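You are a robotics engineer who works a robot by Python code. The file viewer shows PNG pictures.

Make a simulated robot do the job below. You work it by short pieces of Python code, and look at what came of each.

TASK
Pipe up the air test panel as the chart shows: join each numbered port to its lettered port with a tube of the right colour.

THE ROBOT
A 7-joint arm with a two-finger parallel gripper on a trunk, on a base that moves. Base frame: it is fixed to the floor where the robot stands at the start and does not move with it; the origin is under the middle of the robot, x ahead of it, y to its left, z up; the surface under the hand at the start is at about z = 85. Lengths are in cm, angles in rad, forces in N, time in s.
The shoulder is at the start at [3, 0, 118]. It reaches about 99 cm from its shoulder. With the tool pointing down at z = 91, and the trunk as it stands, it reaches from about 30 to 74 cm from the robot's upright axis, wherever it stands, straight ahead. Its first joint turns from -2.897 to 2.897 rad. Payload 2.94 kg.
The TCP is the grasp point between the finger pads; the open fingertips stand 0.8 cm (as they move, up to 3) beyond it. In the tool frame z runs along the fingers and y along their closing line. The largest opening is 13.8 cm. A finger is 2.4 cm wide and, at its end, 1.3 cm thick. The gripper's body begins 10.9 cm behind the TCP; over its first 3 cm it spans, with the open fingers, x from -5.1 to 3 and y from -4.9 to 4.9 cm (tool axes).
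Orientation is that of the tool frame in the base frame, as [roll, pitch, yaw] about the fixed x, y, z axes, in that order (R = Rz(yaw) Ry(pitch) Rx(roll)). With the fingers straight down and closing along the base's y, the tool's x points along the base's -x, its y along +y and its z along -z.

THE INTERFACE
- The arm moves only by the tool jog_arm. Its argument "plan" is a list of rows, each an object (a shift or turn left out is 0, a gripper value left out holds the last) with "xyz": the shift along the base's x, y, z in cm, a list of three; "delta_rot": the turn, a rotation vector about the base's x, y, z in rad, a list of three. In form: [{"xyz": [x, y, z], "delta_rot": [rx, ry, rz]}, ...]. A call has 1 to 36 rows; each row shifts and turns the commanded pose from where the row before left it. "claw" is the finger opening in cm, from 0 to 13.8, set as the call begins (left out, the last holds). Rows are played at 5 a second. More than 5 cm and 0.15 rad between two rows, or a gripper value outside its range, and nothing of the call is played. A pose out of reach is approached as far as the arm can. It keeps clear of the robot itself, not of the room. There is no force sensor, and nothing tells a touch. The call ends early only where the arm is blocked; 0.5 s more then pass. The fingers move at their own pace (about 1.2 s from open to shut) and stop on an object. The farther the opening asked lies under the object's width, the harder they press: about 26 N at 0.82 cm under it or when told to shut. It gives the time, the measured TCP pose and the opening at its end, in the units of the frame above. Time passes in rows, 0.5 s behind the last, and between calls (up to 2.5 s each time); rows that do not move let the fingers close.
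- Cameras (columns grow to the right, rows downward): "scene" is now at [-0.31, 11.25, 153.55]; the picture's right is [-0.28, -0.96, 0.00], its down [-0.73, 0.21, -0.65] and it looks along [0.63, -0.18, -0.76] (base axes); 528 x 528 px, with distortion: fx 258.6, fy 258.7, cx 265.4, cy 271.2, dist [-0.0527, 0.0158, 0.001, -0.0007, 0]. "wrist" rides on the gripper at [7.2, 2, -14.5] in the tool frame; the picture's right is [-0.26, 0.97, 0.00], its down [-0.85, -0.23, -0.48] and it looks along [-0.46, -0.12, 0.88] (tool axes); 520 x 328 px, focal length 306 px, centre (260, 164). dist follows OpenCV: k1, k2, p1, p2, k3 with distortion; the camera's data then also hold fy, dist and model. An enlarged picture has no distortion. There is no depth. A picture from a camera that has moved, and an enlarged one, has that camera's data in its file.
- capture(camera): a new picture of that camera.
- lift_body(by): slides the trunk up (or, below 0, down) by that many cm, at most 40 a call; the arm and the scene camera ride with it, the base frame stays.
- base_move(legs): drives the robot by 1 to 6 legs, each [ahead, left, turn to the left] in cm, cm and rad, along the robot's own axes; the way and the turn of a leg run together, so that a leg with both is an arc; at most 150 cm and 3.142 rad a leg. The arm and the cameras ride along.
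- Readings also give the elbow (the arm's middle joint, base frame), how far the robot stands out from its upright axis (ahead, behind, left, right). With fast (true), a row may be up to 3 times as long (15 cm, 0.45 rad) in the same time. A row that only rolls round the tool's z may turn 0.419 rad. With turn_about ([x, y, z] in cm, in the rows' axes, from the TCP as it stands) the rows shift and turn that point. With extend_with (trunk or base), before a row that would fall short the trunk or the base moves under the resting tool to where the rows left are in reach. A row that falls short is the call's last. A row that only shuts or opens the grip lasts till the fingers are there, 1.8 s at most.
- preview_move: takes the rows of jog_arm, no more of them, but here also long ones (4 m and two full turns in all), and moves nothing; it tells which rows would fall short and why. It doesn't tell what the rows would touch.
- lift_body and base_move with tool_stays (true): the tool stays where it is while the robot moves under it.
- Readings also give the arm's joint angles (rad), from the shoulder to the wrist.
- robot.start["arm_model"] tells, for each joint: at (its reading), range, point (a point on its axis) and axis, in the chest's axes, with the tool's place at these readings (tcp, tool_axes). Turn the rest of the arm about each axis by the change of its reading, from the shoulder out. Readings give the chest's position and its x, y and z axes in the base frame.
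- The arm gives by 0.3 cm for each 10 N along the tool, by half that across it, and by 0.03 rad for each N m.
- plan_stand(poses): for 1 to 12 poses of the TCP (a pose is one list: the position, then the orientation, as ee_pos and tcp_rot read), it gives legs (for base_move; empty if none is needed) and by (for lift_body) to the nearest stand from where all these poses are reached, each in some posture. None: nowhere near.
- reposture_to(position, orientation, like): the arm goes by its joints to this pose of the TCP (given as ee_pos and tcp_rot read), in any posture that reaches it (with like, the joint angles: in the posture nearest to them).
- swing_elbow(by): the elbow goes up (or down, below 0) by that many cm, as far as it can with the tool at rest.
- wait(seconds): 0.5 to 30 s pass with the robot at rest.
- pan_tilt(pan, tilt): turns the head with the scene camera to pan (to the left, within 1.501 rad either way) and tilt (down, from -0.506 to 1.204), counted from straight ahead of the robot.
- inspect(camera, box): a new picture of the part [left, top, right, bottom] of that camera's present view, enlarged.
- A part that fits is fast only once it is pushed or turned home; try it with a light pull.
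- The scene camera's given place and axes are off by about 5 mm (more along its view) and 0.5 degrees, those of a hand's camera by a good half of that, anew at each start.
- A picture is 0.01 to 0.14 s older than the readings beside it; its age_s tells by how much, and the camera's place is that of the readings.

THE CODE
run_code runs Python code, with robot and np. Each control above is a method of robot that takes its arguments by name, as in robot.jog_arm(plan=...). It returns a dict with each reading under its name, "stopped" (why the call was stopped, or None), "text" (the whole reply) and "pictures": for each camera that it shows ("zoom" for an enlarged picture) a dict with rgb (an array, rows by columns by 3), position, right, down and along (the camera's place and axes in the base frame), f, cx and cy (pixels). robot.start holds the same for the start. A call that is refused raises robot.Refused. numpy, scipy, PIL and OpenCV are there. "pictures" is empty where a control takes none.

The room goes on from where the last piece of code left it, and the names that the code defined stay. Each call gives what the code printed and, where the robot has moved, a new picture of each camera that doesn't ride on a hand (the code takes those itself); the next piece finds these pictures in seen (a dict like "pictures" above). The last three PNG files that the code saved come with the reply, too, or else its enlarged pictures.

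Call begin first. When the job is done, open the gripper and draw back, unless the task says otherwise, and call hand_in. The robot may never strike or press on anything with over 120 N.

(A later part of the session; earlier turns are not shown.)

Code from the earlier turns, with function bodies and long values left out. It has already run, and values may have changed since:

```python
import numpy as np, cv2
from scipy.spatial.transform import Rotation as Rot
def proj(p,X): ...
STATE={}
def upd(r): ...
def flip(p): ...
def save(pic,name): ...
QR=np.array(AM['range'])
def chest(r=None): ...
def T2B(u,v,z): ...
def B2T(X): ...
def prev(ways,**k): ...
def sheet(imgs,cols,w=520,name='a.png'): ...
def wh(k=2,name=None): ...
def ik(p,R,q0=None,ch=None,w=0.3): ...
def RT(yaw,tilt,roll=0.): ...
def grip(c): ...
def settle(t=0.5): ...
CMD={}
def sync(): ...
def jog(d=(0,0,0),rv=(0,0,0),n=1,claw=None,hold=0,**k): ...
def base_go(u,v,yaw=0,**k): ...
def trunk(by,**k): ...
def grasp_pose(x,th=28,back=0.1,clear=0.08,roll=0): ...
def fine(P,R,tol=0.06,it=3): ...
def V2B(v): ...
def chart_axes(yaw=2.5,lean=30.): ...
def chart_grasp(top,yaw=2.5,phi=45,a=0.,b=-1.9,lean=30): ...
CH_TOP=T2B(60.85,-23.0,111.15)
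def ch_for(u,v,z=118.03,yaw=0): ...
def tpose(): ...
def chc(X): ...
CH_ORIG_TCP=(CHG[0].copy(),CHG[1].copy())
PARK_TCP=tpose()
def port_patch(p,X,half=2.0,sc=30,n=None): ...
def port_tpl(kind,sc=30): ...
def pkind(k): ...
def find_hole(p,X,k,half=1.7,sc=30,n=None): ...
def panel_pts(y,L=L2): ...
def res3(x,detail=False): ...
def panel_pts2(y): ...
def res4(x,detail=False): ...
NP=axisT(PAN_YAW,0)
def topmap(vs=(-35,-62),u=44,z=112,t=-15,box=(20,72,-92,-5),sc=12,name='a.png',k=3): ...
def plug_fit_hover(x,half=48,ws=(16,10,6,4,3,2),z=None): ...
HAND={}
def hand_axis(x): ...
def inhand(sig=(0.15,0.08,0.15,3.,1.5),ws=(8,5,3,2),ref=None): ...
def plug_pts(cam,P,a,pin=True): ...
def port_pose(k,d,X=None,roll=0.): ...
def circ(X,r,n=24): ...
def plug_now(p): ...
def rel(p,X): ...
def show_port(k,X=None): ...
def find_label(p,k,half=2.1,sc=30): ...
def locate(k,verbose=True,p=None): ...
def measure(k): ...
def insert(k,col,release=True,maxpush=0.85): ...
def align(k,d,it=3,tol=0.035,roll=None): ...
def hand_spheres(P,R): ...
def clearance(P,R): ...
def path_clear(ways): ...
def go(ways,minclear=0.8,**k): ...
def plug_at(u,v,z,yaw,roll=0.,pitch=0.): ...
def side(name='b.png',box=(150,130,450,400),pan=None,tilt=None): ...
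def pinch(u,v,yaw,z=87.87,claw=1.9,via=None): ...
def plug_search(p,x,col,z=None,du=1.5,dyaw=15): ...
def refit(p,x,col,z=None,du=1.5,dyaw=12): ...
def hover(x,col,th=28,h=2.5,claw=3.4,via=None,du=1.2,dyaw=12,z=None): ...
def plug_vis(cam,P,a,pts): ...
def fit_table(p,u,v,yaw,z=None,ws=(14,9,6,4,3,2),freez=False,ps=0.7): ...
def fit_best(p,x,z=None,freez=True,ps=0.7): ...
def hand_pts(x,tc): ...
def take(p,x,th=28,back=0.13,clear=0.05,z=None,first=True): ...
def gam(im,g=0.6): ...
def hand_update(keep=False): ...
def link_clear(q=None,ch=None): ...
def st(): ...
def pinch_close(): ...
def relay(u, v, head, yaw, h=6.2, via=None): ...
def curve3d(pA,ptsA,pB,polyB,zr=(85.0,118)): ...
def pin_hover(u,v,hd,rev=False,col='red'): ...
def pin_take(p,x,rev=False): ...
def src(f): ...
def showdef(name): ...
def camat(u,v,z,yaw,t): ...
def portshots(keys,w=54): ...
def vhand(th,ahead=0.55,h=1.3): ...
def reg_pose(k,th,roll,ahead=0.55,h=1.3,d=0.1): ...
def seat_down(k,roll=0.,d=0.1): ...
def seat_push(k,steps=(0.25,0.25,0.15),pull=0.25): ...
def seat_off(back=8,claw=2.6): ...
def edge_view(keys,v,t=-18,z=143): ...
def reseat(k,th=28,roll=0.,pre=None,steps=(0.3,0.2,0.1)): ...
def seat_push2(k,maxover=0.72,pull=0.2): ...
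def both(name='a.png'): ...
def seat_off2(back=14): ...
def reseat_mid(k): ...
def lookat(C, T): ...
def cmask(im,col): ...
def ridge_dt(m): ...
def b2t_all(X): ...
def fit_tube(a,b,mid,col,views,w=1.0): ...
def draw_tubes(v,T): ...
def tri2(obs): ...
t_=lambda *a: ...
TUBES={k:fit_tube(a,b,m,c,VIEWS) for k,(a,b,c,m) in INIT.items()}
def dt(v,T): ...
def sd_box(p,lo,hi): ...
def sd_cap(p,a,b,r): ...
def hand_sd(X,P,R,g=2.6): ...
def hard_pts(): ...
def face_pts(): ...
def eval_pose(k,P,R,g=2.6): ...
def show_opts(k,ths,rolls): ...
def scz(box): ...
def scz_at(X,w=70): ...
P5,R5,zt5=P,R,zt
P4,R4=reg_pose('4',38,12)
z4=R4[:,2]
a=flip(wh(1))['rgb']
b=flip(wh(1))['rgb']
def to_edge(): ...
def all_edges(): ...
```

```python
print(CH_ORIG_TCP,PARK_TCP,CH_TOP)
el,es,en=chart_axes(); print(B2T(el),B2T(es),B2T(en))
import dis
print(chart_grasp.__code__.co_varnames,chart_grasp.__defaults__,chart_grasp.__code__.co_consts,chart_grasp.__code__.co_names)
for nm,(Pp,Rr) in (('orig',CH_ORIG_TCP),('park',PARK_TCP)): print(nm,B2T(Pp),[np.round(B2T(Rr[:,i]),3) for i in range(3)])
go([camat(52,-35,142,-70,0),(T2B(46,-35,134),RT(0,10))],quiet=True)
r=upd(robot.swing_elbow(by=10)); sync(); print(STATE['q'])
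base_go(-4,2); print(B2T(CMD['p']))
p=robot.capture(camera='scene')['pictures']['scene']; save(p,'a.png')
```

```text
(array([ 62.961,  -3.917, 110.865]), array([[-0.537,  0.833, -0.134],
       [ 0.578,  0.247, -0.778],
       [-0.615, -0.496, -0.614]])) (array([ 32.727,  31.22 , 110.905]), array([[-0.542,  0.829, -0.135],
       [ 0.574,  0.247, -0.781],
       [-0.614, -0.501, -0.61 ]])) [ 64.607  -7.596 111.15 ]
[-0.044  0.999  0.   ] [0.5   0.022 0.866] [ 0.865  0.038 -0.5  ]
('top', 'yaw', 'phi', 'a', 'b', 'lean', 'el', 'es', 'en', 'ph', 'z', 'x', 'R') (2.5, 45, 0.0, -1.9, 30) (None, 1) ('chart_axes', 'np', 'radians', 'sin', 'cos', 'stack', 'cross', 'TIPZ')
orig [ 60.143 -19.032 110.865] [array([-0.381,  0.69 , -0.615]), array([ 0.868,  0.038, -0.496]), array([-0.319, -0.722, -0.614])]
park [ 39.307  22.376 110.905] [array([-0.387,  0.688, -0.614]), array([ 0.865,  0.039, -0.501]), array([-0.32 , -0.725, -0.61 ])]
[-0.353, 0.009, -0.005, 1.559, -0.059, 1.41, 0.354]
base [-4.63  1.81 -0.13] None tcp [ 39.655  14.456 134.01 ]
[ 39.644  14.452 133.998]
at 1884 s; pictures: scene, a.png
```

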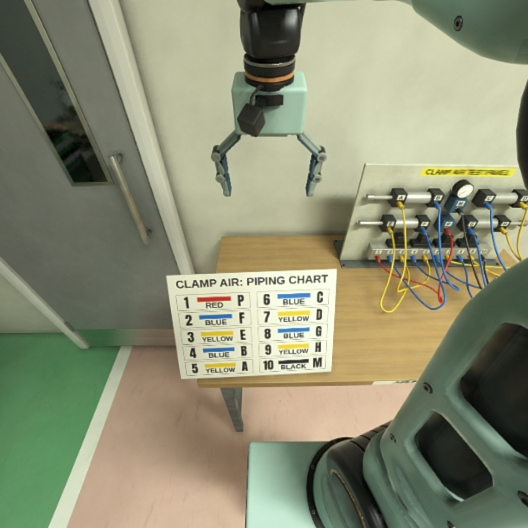

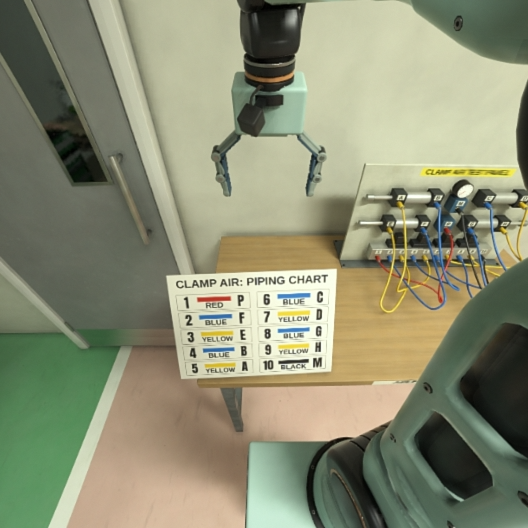

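```python
def chart_corners(shift):
    top=CH_TOP+shift; L=(111.15-84.95)/es[2]
    return np.array([top+el*21,top-el*21,top-el*21-es*L,top+el*21-es*L])
SH_PARK=PARK_TCP[0]-CH_ORIG_TCP[0]; SH_PARK[2]=0
print([B2T(c) for c in chart_corners(0*SH_PARK)],B2T(SH_PARK))
z=robot.inspect(camera='scene',box=[150,230,350,430])['pictures']['zoom']
def outline(p,C,k=2):
    im=cv2.resize(p['rgb'],None,fx=k,fy=k,interpolation=cv2.INTER_CUBIC)
    for u,v in proj(p,C): cv2.drawMarker(im,(int(u*k),int(v*k)),(255,0,255),cv2.MARKER_CROSS,16,1)
    return im
s=robot.start['pictures']['scene']; print({k:(v if k!='rgb' else 0) for k,v in s.items()})
sheet([outline(z,chart_corners(SH_PARK)),outline(s,chart_corners(0*SH_PARK))],2,800,'a.png')
```

```text
[array([ 59.934,  -2.02 , 111.15 ]), array([ 61.766, -43.98 , 111.15 ]), array([ 46.654, -44.64 ,  84.95 ]), array([44.822, -2.68 , 84.95 ])] [-20.836  41.408   0.   ]
{'position': array([ -0.31,  11.25, 153.55]), 'right': array([-0.28, -0.96,  0.  ]), 'down': array([-0.726,  0.211, -0.654]), 'along': array([ 0.628, -0.183, -0.756]), 'f': 258.6, 'cx': 265.4, 'cy': 271.2, 'fy': 258.7, 'dist': array([-0.053,  0.016,  0.001, -0.001,  0.   ]), 'model': 'radial', 'age_s': 0.106, 'rgb': 0}
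at 1884 s; pictures: a.png
```

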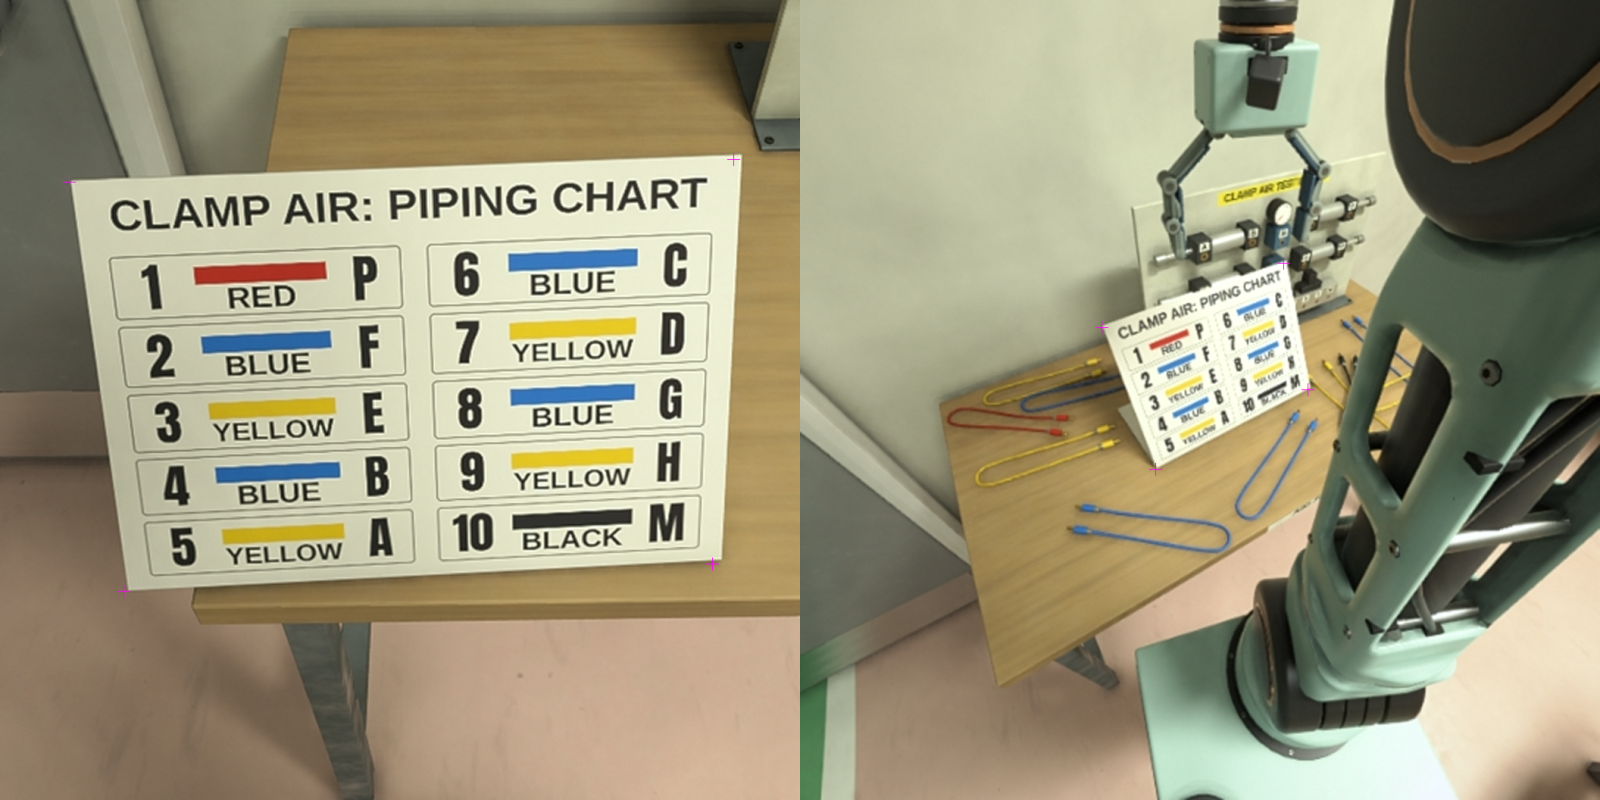

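```python
base_go(1.4,2.1)
Pp,Rp=PARK_TCP; Po,Ro=CH_ORIG_TCP
SHIFT=T2B(-3.1,2.2,0)-T2B(0,0,0)
print(STATE['q'])
for nm,P_,R_ in (('pre',Pp+7*es,Rp),('park',Pp,Rp),('mid',T2B(52,22,112),Rp),('fin',Po+SHIFT,Ro),('finup',Po+SHIFT+7*es,Ro)):
    q,e=ik(P_,R_); print(nm,np.round(q,2),round(e,2),link_clear(q),clearance(P_,R_))
print(prev([(Pp+12*es,Rp)]))
print(QR)
```

```text
base [ 1.35  1.8  -0.42] None tcp [ 45.675  14.79  134.03 ]
[-0.353, 0.01, -0.005, 1.555, -0.059, 1.412, 0.354]
pre [-1.03  0.89 -0.61  1.14 -0.1   1.96  1.73] 0.06 (13.0, 'chart') (6.7, 'chart', 4)
park [-0.76  0.81 -0.01  1.34 -0.33  1.85  2.1 ] 0.0 (11.3, 'chart') (-0.3, 'chart', 4)
mid [-0.89  1.14 -0.71  0.82 -0.01  1.96  1.6 ] 1.61 (10.1, 'chart') (10.3, 'chart', 0)
fin [-0.05  0.86 -0.04  1.25 -0.77  1.53  1.55] 0.0 (11.1, 'panel') (4.4, 'panel', 1)
finup [-0.05  0.9  -0.05  0.97 -0.78  1.69  1.39] 0.0 (10.8, 'chart') (2.0, 'panel', 0)
would fall short: row 12 (row 12: joint 6 at its end (1 is at the shoulder); short by 1.0 cm and 0.105 rad; no clear posture reaches the last pose from here; it does with the base 10.0 cm ahead and 0.0 to the left; it does with the tool turned by [0.262, -0.052, 0.017] rad about the base axes; with extend_with the robot looks for a place from which the rows are in reach)
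[[-2.862  2.862]
 [-1.466  2.059]
 [-2.566  2.566]
 [ 0.035  2.566]
 [-2.862  2.862]
 [-2.007  2.007]
 [-3.002  3.002]]
at 1886 s; pictures: scene
```

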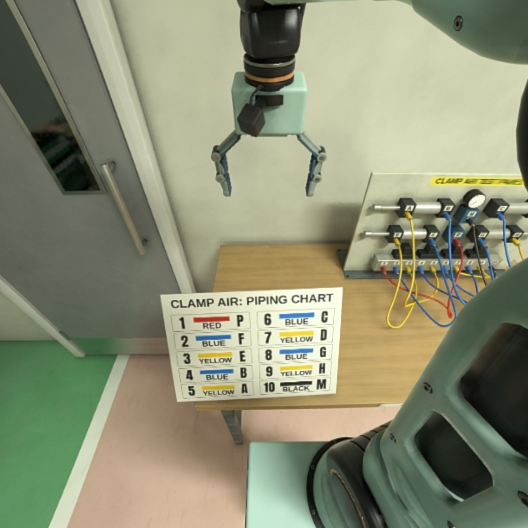

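```python
c0,Rc0=chest()
for bu,bv in ((1.4,12),(3,18),(5,22)):
    ch=(c0+T2B(bu-1.35,bv-1.8,0)-T2B(0,0,0),Rc0); print(bu,bv)
    for nm,P_,R_ in (('pre',Pp+7*es,Rp),('park',Pp,Rp),('mid',T2B(50,12,112),Rp),('mid2',T2B(55,2,112),Rp),('fin',Po+SHIFT,Ro),('finup',Po+SHIFT+6*es,Ro)):
        q,e=ik(P_,R_,ch=ch); print('  ',nm,np.round(q,2),round(e,2),link_clear(q,ch))
def chart_pen(shift):
    top=CH_TOP+shift; out={}
    for n,X in TUBES.items():
        d=X-top; l=d@el; s=d@es; nn=d@en; m=(np.abs(l)<21.3)&(s<0.3)
        if m.any(): out[n]=(round(float(-(nn[m].min()-0.55)),1),round(float(X[m,2].min()-84.88),1))
    return out
for du,dv in ((0,0),(-3.1,2.2),(-3.5,1.5),(-2.7,2.7),(-5,2.2),(-5,8),(-5,12)): print(du,dv,chart_pen(T2B(du,dv,0)-T2B(0,0,0)))
```

```text
1.4 12
   pre [-0.59  0.64 -0.01  1.46 -0.46  1.84  1.94] 0.0 (13.1, 'chart')
   park [-0.62  0.65 -0.01  1.64 -0.42  1.68  2.05] 0.0 (11.3, 'chart')
   mid [-0.37  0.75 -0.03  1.42 -0.6   1.68  1.81] 0.0 (12.4, 'chart')
   mid2 [-0.19  0.81 -0.04  1.31 -0.7   1.62  1.65] 0.0 (11.7, 'chart')
   fin [ 0.11  0.87 -0.05  1.21 -0.84  1.44  1.44] 0.0 (11.1, 'chart')
   finup [ 0.11  0.91 -0.05  0.98 -0.82  1.57  1.3 ] 0.0 (10.7, 'chart')
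3 18
   pre [-0.51  0.52 -0.01  1.65 -0.51  1.74  1.92] 0.0 (11.9, 'chart')
   park [-0.54  0.55 -0.01  1.82 -0.48  1.58  2.03] 0.0 (11.3, 'chart')
   mid [-0.28  0.66 -0.03  1.57 -0.66  1.58  1.79] 0.0 (11.5, 'chart')
   mid2 [-0.1   0.75 -0.04  1.42 -0.76  1.52  1.62] 0.0 (11.1, 'chart')
   fin [ 0.21  0.86 -0.05  1.24 -0.88  1.36  1.4 ] 0.0 (10.4, 'chart')
   finup [ 0.2   0.9  -0.05  1.01 -0.85  1.49  1.26] 0.0 (10.1, 'chart')
5 22
   pre [-0.45  0.44 -0.01  1.79 -0.55  1.67  1.91] 0.0 (10.2, 'chart')
   park [-0.48  0.47 -0.01  1.96 -0.52  1.51  2.03] 0.0 (10.2, 'chart')
   mid [-0.22  0.6  -0.02  1.69 -0.7   1.5   1.78] 0.0 (10.2, 'chart')
   mid2 [-0.03  0.69 -0.04  1.52 -0.8   1.45  1.62] 0.0 (10.0, 'chart')
   fin [ 0.28  0.84 -0.06  1.28 -0.91  1.3   1.38] 0.0 (9.4, 'chart')
   finup [ 0.27  0.86 -0.06  1.07 -0.87  1.42  1.24] 0.0 (9.3, 'chart')
0 0 {'3E': (4.2, 4.1), '5A': (3.0, 5.3), '2F': (10.9, 6.2), '4B': (11.9, 6.1), '1P': (3.0, 3.9)}
-3.1 2.2 {'3E': (1.6, 4.1), '5A': (0.4, 5.3), '2F': (8.3, 6.2), '4B': (9.3, 6.1), '1P': (0.4, 5.1)}
-3.5 1.5 {'3E': (1.2, 4.1), '5A': (-0.0, 5.3), '2F': (7.9, 6.2), '4B': (9.0, 6.1), '1P': (0.0, 4.9)}
-2.7 2.7 {'3E': (1.9, 4.1), '5A': (0.7, 5.3), '2F': (8.6, 6.2), '4B': (9.7, 6.1), '1P': (0.8, 5.4)}
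-5 2.2 {'3E': (-0.1, 4.1), '5A': (-1.3, 5.3), '2F': (6.6, 6.2), '4B': (7.7, 6.1), '1P': (-1.2, 5.4)}
-5 8 {'3E': (0.1, 4.1), '5A': (-1.1, 5.7), '2F': (6.7, 6.2), '1P': (-7.8, 5.8)}
-5 12 {'3E': (0.3, 4.1), '5A': (-0.9, 6.0), '2F': (-14.2, 6.2), '1P': (-9.9, 5.8)}
at 1886 s; pictures: none, as the robot has not moved
```

```python
base_go(2.5,16)
go([(Pp+14*es,Rp)],claw=4.0,quiet=True); print(STATE['q'],link_clear())
go([(Pp+5*es,Rp)],step=2,quiet=True,minclear=-99); settle(); print(STATE['q'],link_clear())
m=wh(2); im=m['rgb'].copy(); top=CH_TOP+SH_PARK
for s in np.arange(-21,12,1.5):
    u,v=proj(m,top+el*s)[0]
    if abs(u)<3e3 and abs(v)<3e3: cv2.circle(im,(int(u),int(v)),2,(255,0,255),-1)
save(dict(rgb=im),'a.png')
```

```text
base [ 2.41 15.95 -0.36] None tcp [ 46.65   29.078 134.02 ]
[-0.557, 0.574, -0.096, 1.381, -0.518, 1.911, 1.77] (12.4, 'chart')
[-0.597, 0.56, -0.084, 1.648, -0.461, 1.712, 1.934] (12.4, 'chart')
at 1894 s; pictures: scene, a.png
```

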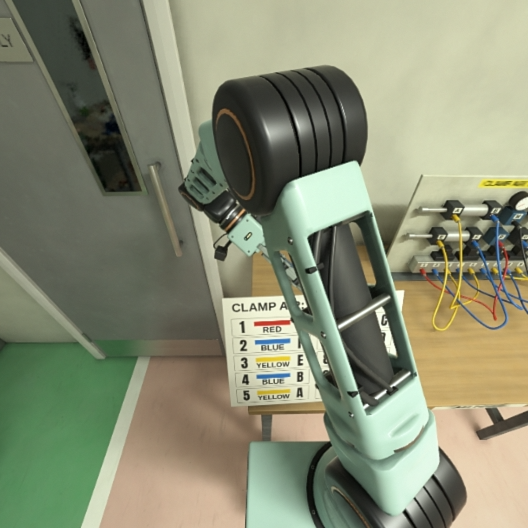

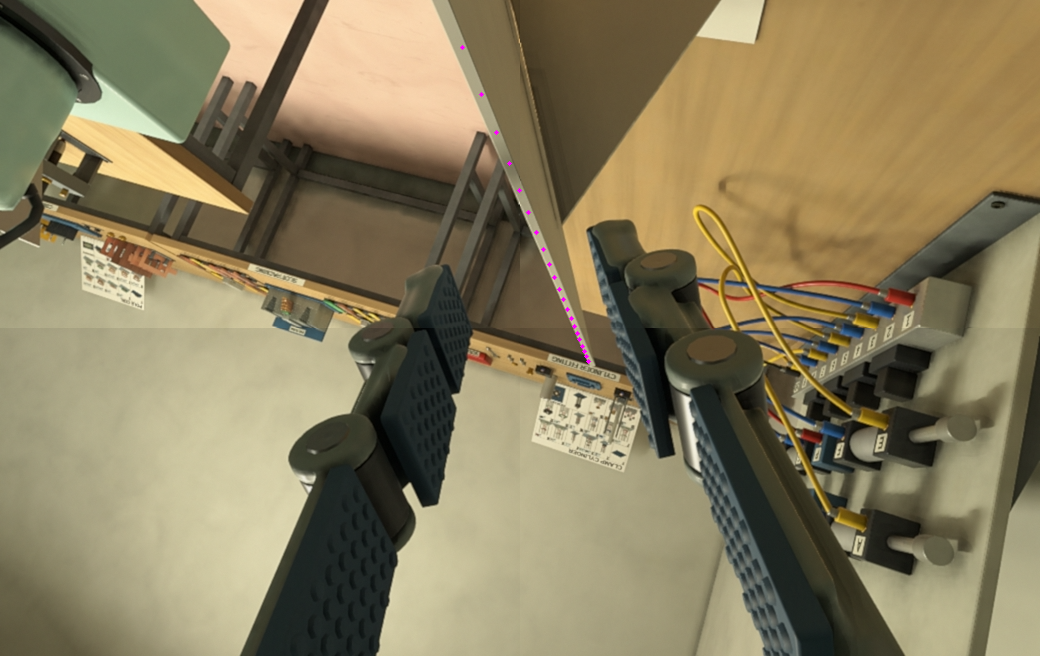

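```python
grip(2.4)
go([(Pp+0.05*es,Rp)],step=1.0,quiet=True,minclear=-99); settle(); p,Rm=tpose(); print(B2T(p-Pp),np.degrees(Rot.from_matrix(Rm@Rp.T).as_rotvec()))
fine(Pp,Rp); p,Rm=tpose(); print(B2T(p-Pp),np.degrees(Rot.from_matrix(Rm@Rp.T).as_rotvec()))
a=wh(1)['rgb']
grip(0); settle(); print(STATE['grip']); GR=tpose(); print(B2T(GR[0]-Pp))
REF=wh(2); b=wh(1)['rgb']
sheet([a,b],2,780,'a.png')
```

```text
[-0.095 -0.321 -0.171] [-0.094 -0.073 -0.211]
[ 0.025 -0.031 -0.073] [0.242 0.349 0.252]
0.32
[-0.014 -0.028 -0.115]
at 1901 s; pictures: scene, a.png
```

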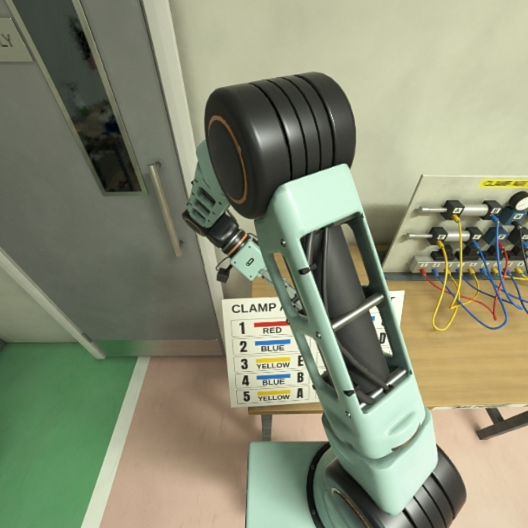

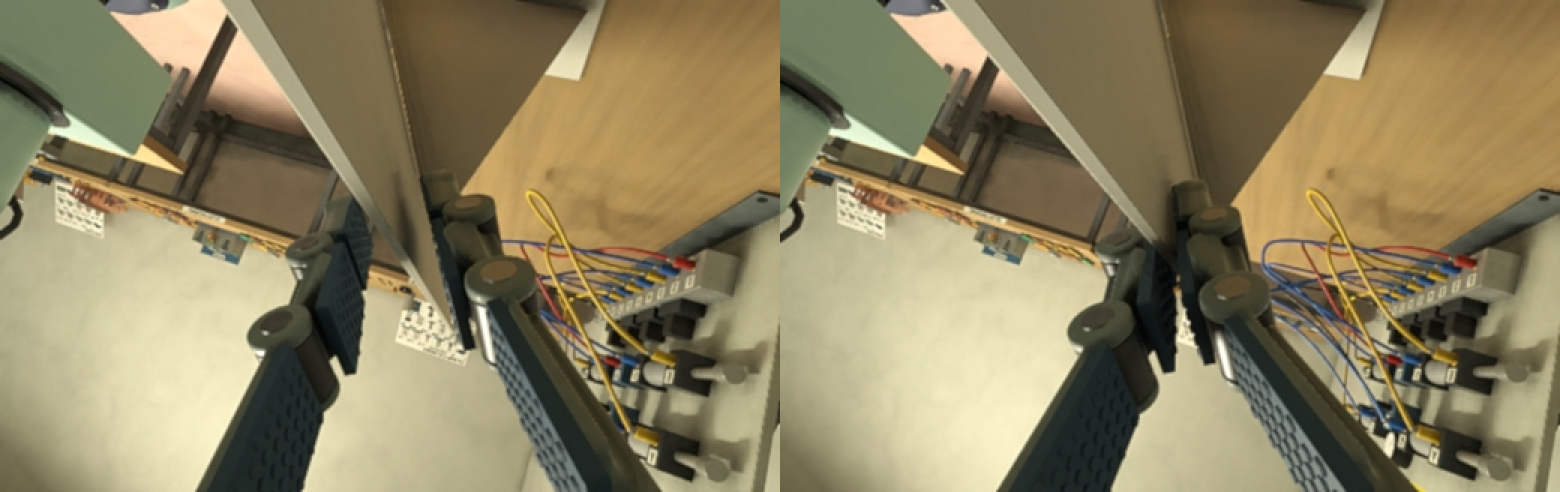

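```python
jog((0,0,1.4),n=4); settle(); p,Rm=tpose(); print(STATE['grip'],B2T(p-GR[0]),np.degrees(Rot.from_matrix(Rm@GR[1].T).as_rotvec()))
a=wh(2); print('diff top',np.abs(a['rgb'][:200,300:720].astype(int)-REF['rgb'][:200,300:720]).mean())
RC=CMD['R'].copy(); OFF=CMD['p']-Pp   # commanded offset incl. lift
def chart_at(du,dv,dz=0): return (Po+T2B(du,dv,dz)-T2B(0,0,0)+OFF+[0,0,Pp[2]-Po[2]],RC)
go([chart_at(-12,36),chart_at(-6,28),chart_at(-5.3,21)],step=1.2,quiet=True,minclear=-99); settle(); print(STATE['grip'],STATE['q'])
b=wh(2); sheet([REF['rgb'],a['rgb'],b['rgb']],2,780,'a.png')
```

```text
0.27 [0.091 0.013 1.554] [-0.162  0.069  0.096]
diff top 12.013154761904762
0.27 [-0.236, 0.766, -0.211, 1.388, -0.646, 1.506, 1.557]
at 1908 s; pictures: scene, a.png
```

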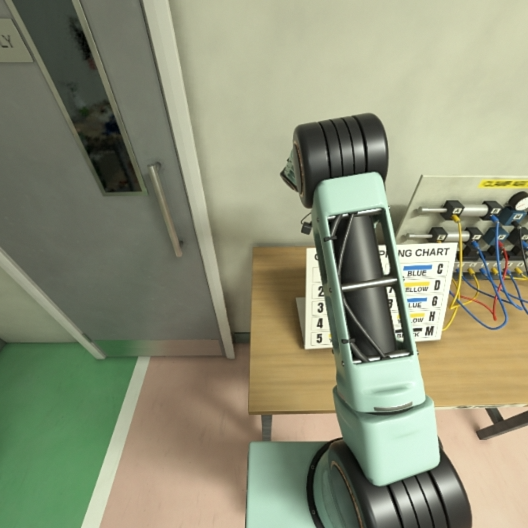

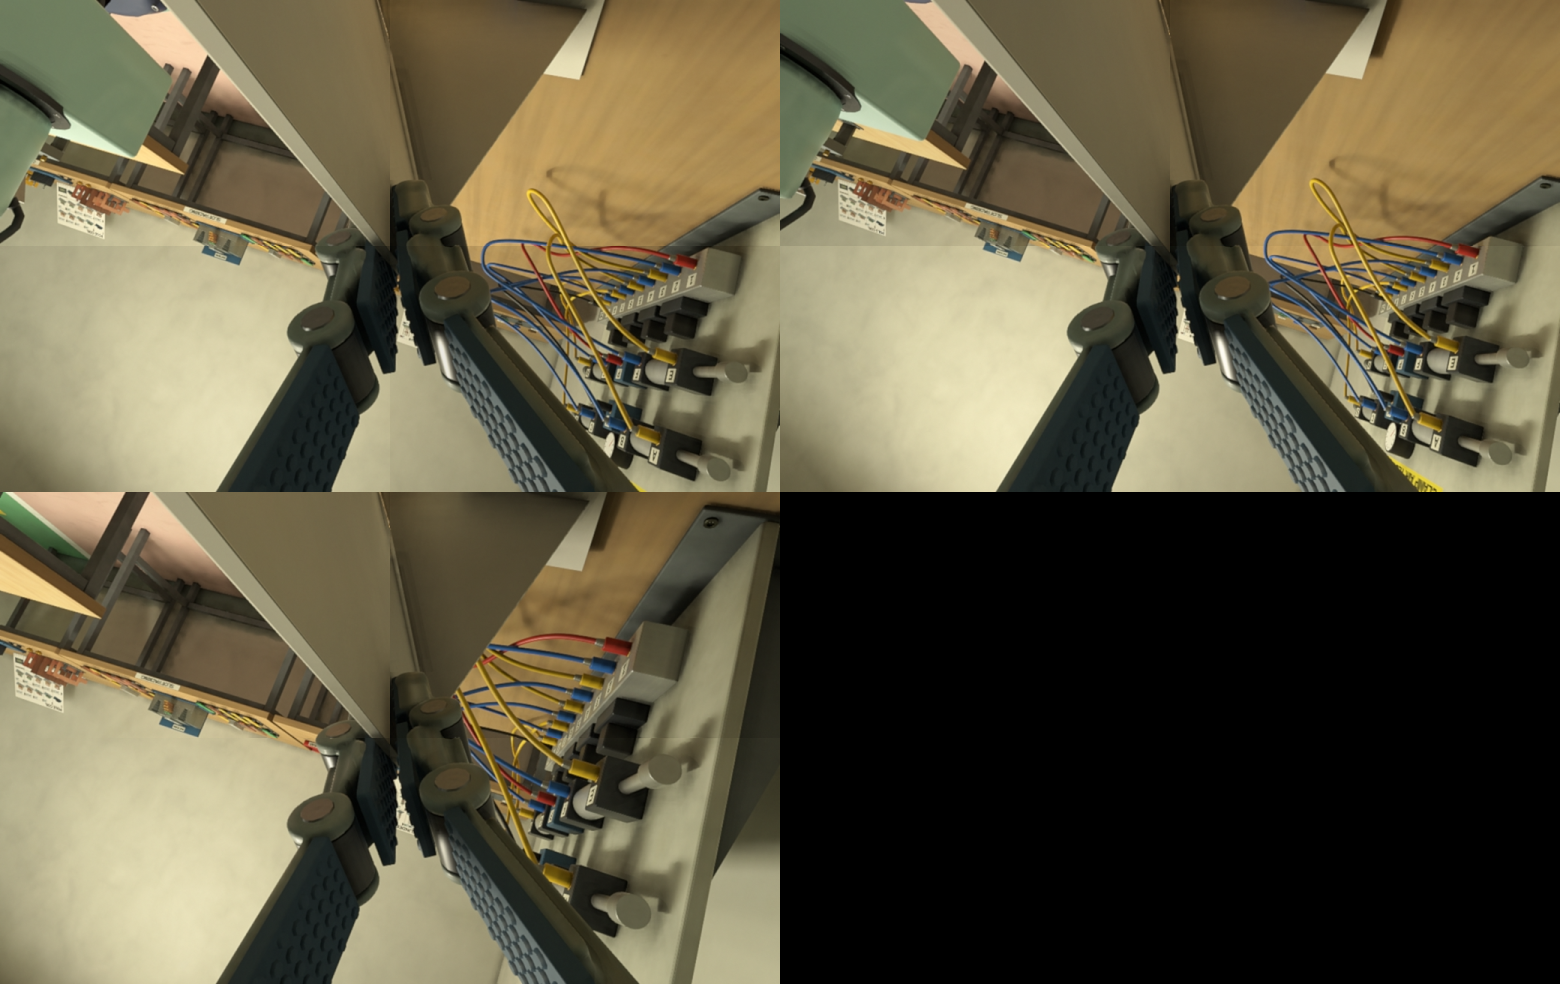

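```python
p0=tpose()
base_go(1.5,0,tool_stays=True); settle(); p1=tpose(); print(B2T(p1[0]-p0[0]),STATE['q'],STATE['grip'])
def look(name='b.png',X=None,w=62):
    im=scz_at(T2B(50,-38,96) if X is None else X,w); return cv2.resize(im,(760,760),interpolation=cv2.INTER_CUBIC)
a=look()
go([chart_at(-5.5,15)],step=0.8,quiet=True,minclear=-99); settle(); b=look()
sheet([a,b],2,760,'a.png')
```

```text
base [ 1.64 -0.35 -0.36] None tcp [ 54.892   1.412 112.54 ]
[ 0.094 -0.482  0.053] [-0.442, 0.892, -0.159, 1.141, -0.531, 1.761, 1.669] 0.27
at 1915 s; pictures: scene, a.png
```

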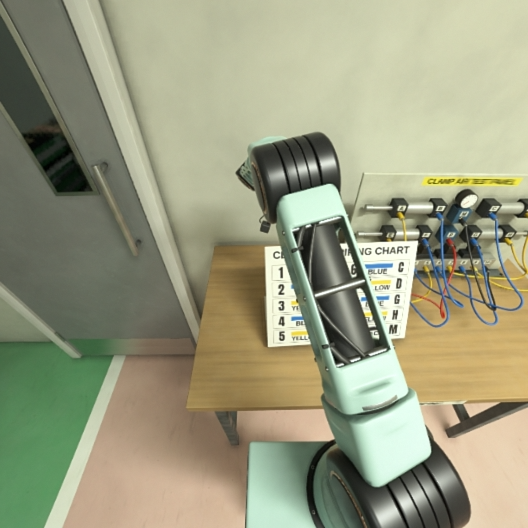

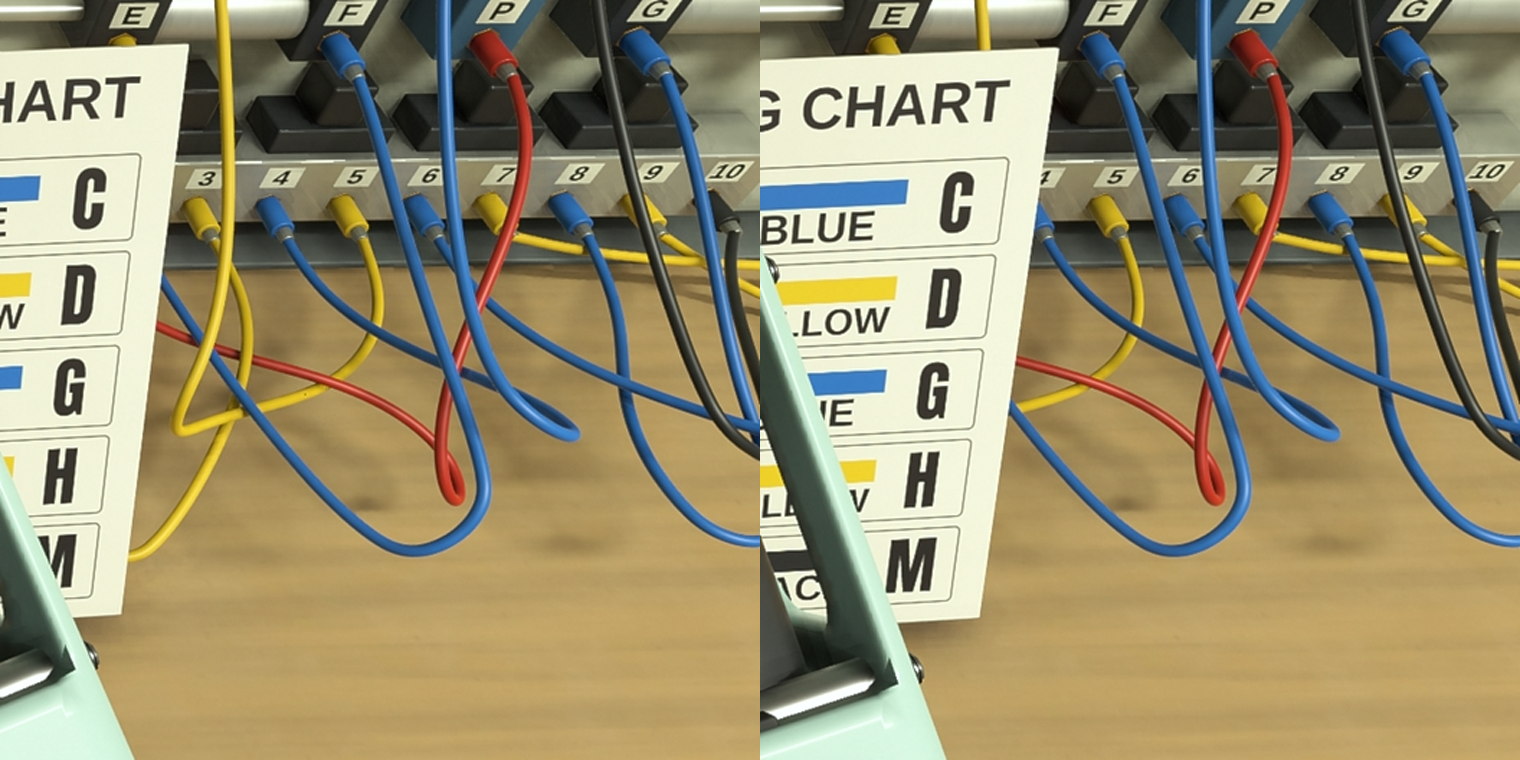

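```python
base_go(1.5,-12,tool_stays=True); settle(); print(STATE['q'],STATE['grip'],link_clear())
go([chart_at(-5.3,9.5)],step=0.5,quiet=True,minclear=-99); settle(); a=look()
go([chart_at(-5.0,5.5)],step=0.5,quiet=True,minclear=-99); settle(); b=look()
sheet([a,b],2,760,'a.png'); save(wh(1),'b.png'); print(STATE['grip'],B2T(tpose()[0]-Po))
```

```text
base [  1.5  -12.1   -0.54] None tcp [ 54.825  -3.281 112.27 ]
[-0.522, 0.981, -0.155, 0.976, -0.482, 1.878, 1.7] 0.27 (11.0, 'chart')
0.27 [-4.87   5.905  1.466]
at 1925 s; pictures: scene, a.png, b.png
```

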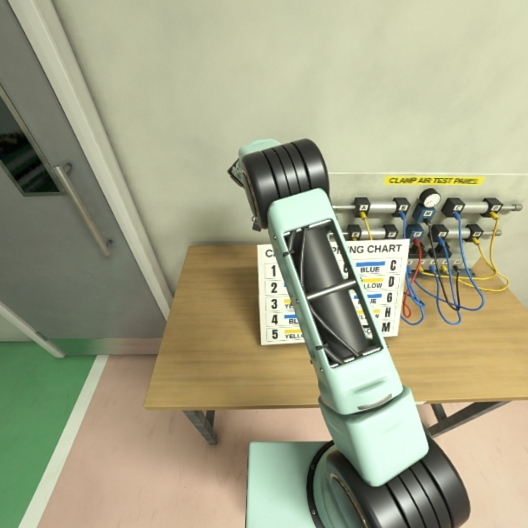

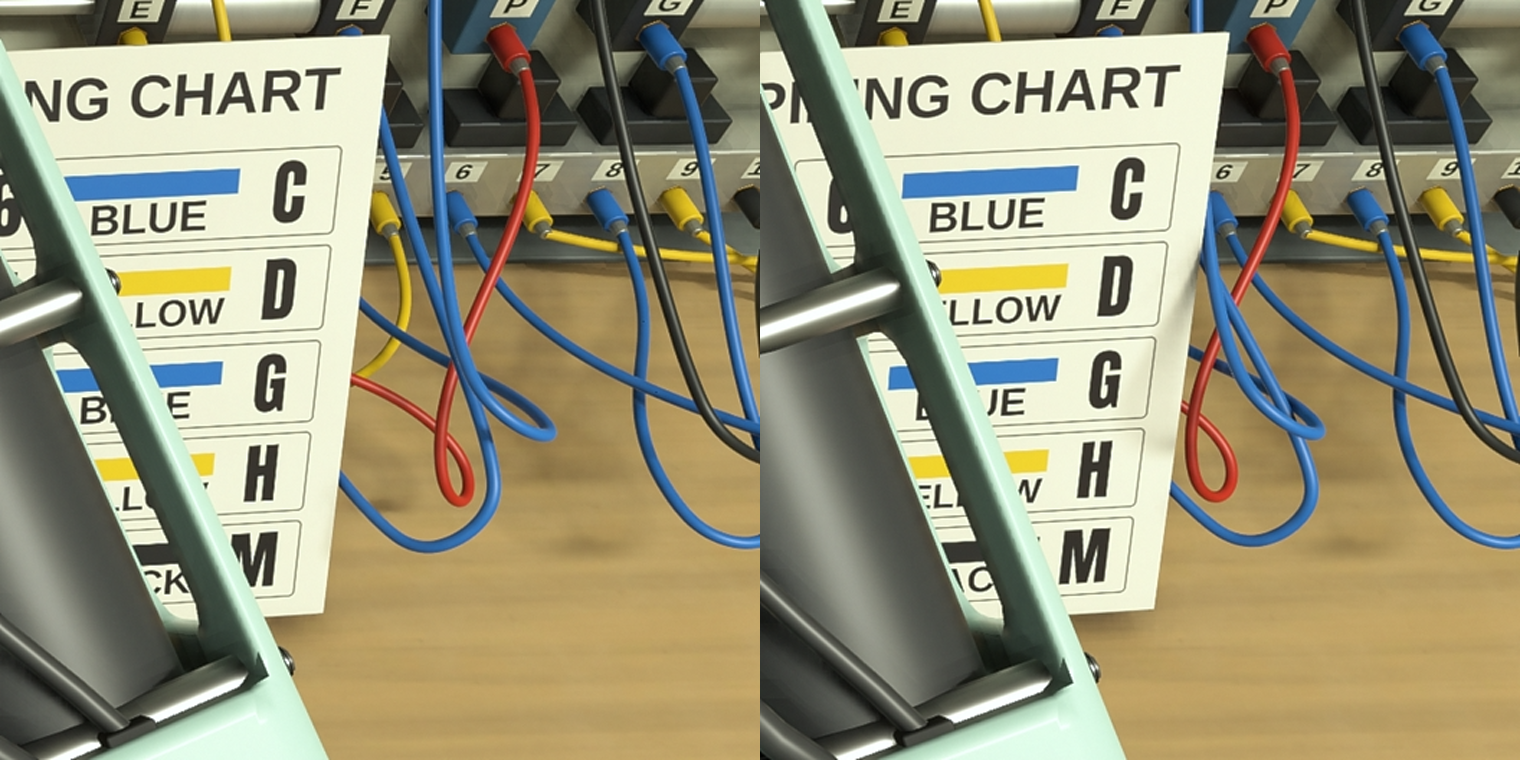

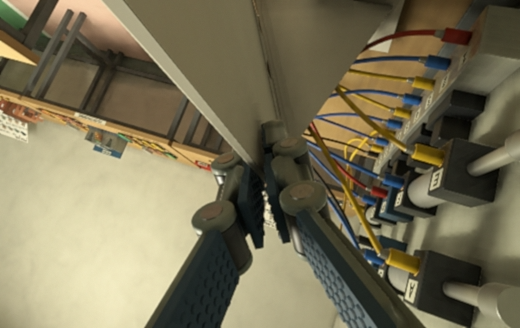

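```python
go([chart_at(-4.6,1.7),chart_at(-3.2,1.6)],step=0.4,quiet=True,minclear=-99); settle(); a=look(); p,Rm=tpose(); print(STATE['grip'],B2T(p-Po),np.degrees(Rot.from_matrix(Rm@GR[1].T).as_rotvec()))
w=wh(1)['rgb']
dz=p[2]-GR[0][2]; jog((0,0,-dz+0.3),n=4); settle(); p,Rm=tpose(); print(B2T(p-Po),p[2]-GR[0][2])
jog((0,0,-(p[2]-GR[0][2])-0.03),n=2); settle(); p,Rm=tpose(); print(B2T(p-Po),p[2]-GR[0][2],STATE['grip']); b=look()
sheet([a,b],2,760,'a.png'); sheet([w,wh(1)['rgb']],2,760,'b.png')
```

```text
0.27 [-3.104  1.856  1.381] [-0.027  0.233 -0.073]
[-3.272  1.907  0.421] 0.49514378851469587
[-3.163  2.02  -0.097] -0.023002152265874543 0.31
at 1931 s; pictures: scene, a.png, b.png
```

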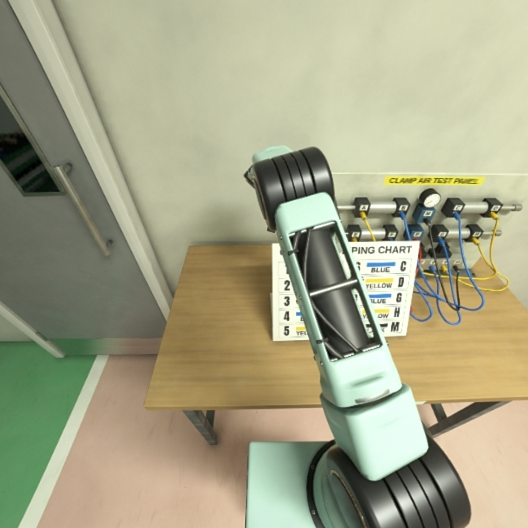

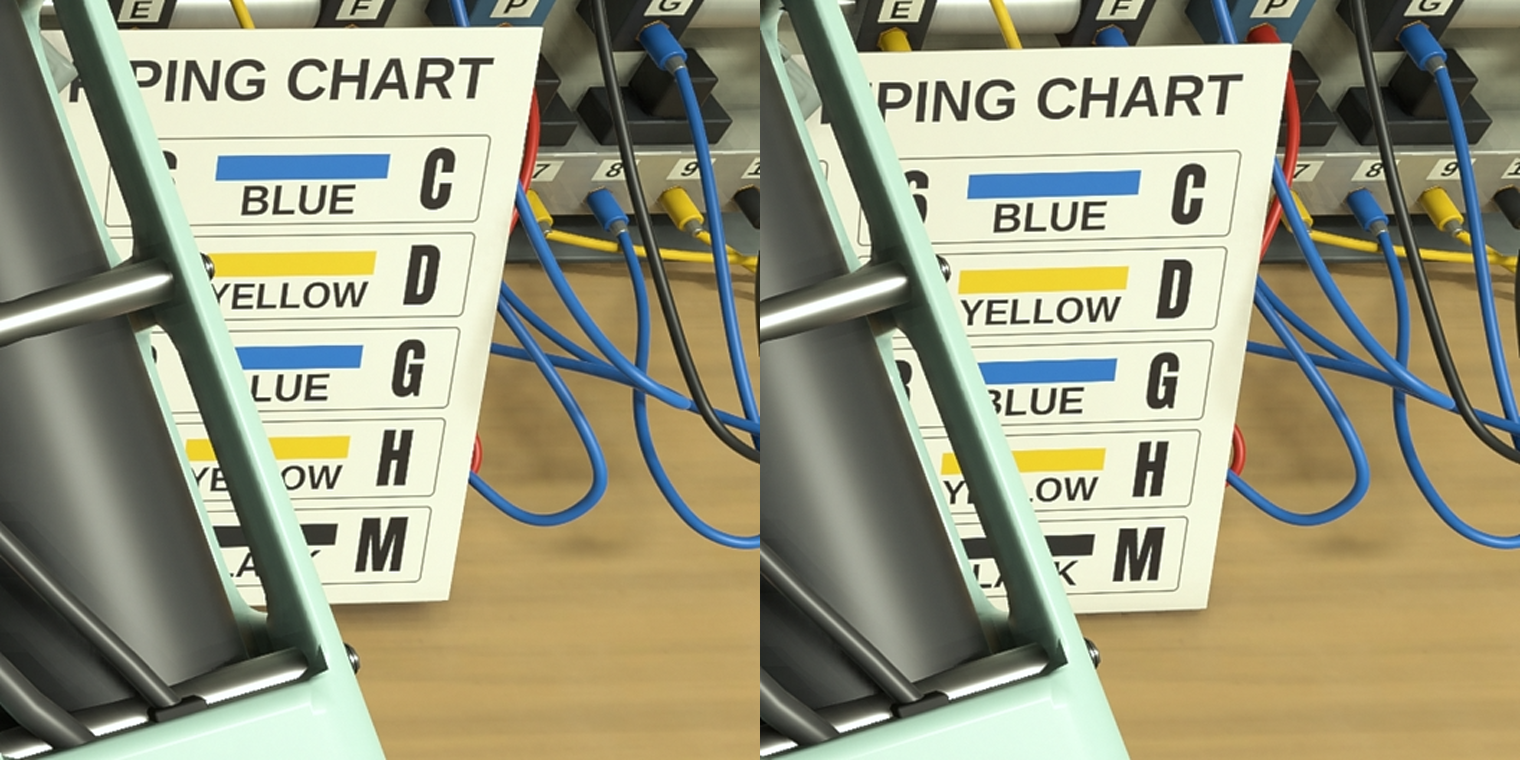

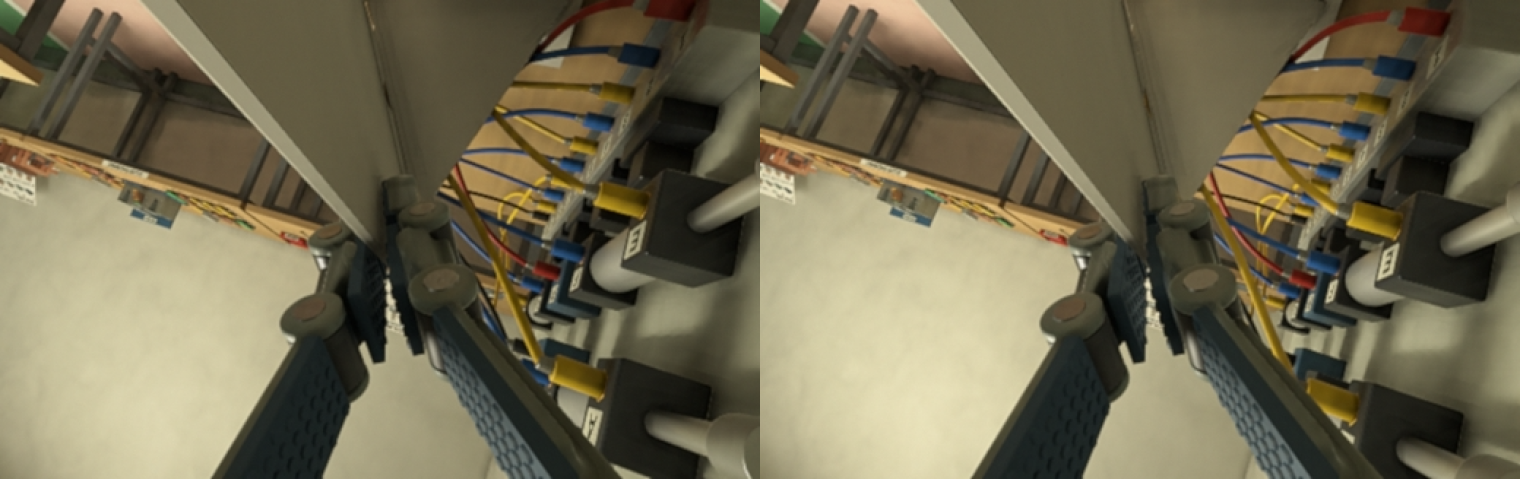

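```python
a=look(); grip(2.4); upd(robot.wait(seconds=2)); b=look(); w=wh(1)['rgb']
print('change',np.abs(a.astype(int)-b).mean())
pc=CMD['p'].copy()
go([(pc+4.5*es,None)],step=1.0,quiet=True,minclear=-99); print(STATE['q'],clearance(CMD['p'],CMD['R']),link_clear())
sheet([a,b],2,760,'a.png'); sheet([w,wh(1)['rgb']],2,760,'b.png')
```

```text
change 33.989218028624194
[-0.337, 0.946, -0.236, 0.977, -0.555, 1.752, 1.482] (2.9, 'panel', 0) (11.4, 'chart')
at 1936 s; pictures: scene, a.png, b.png
```

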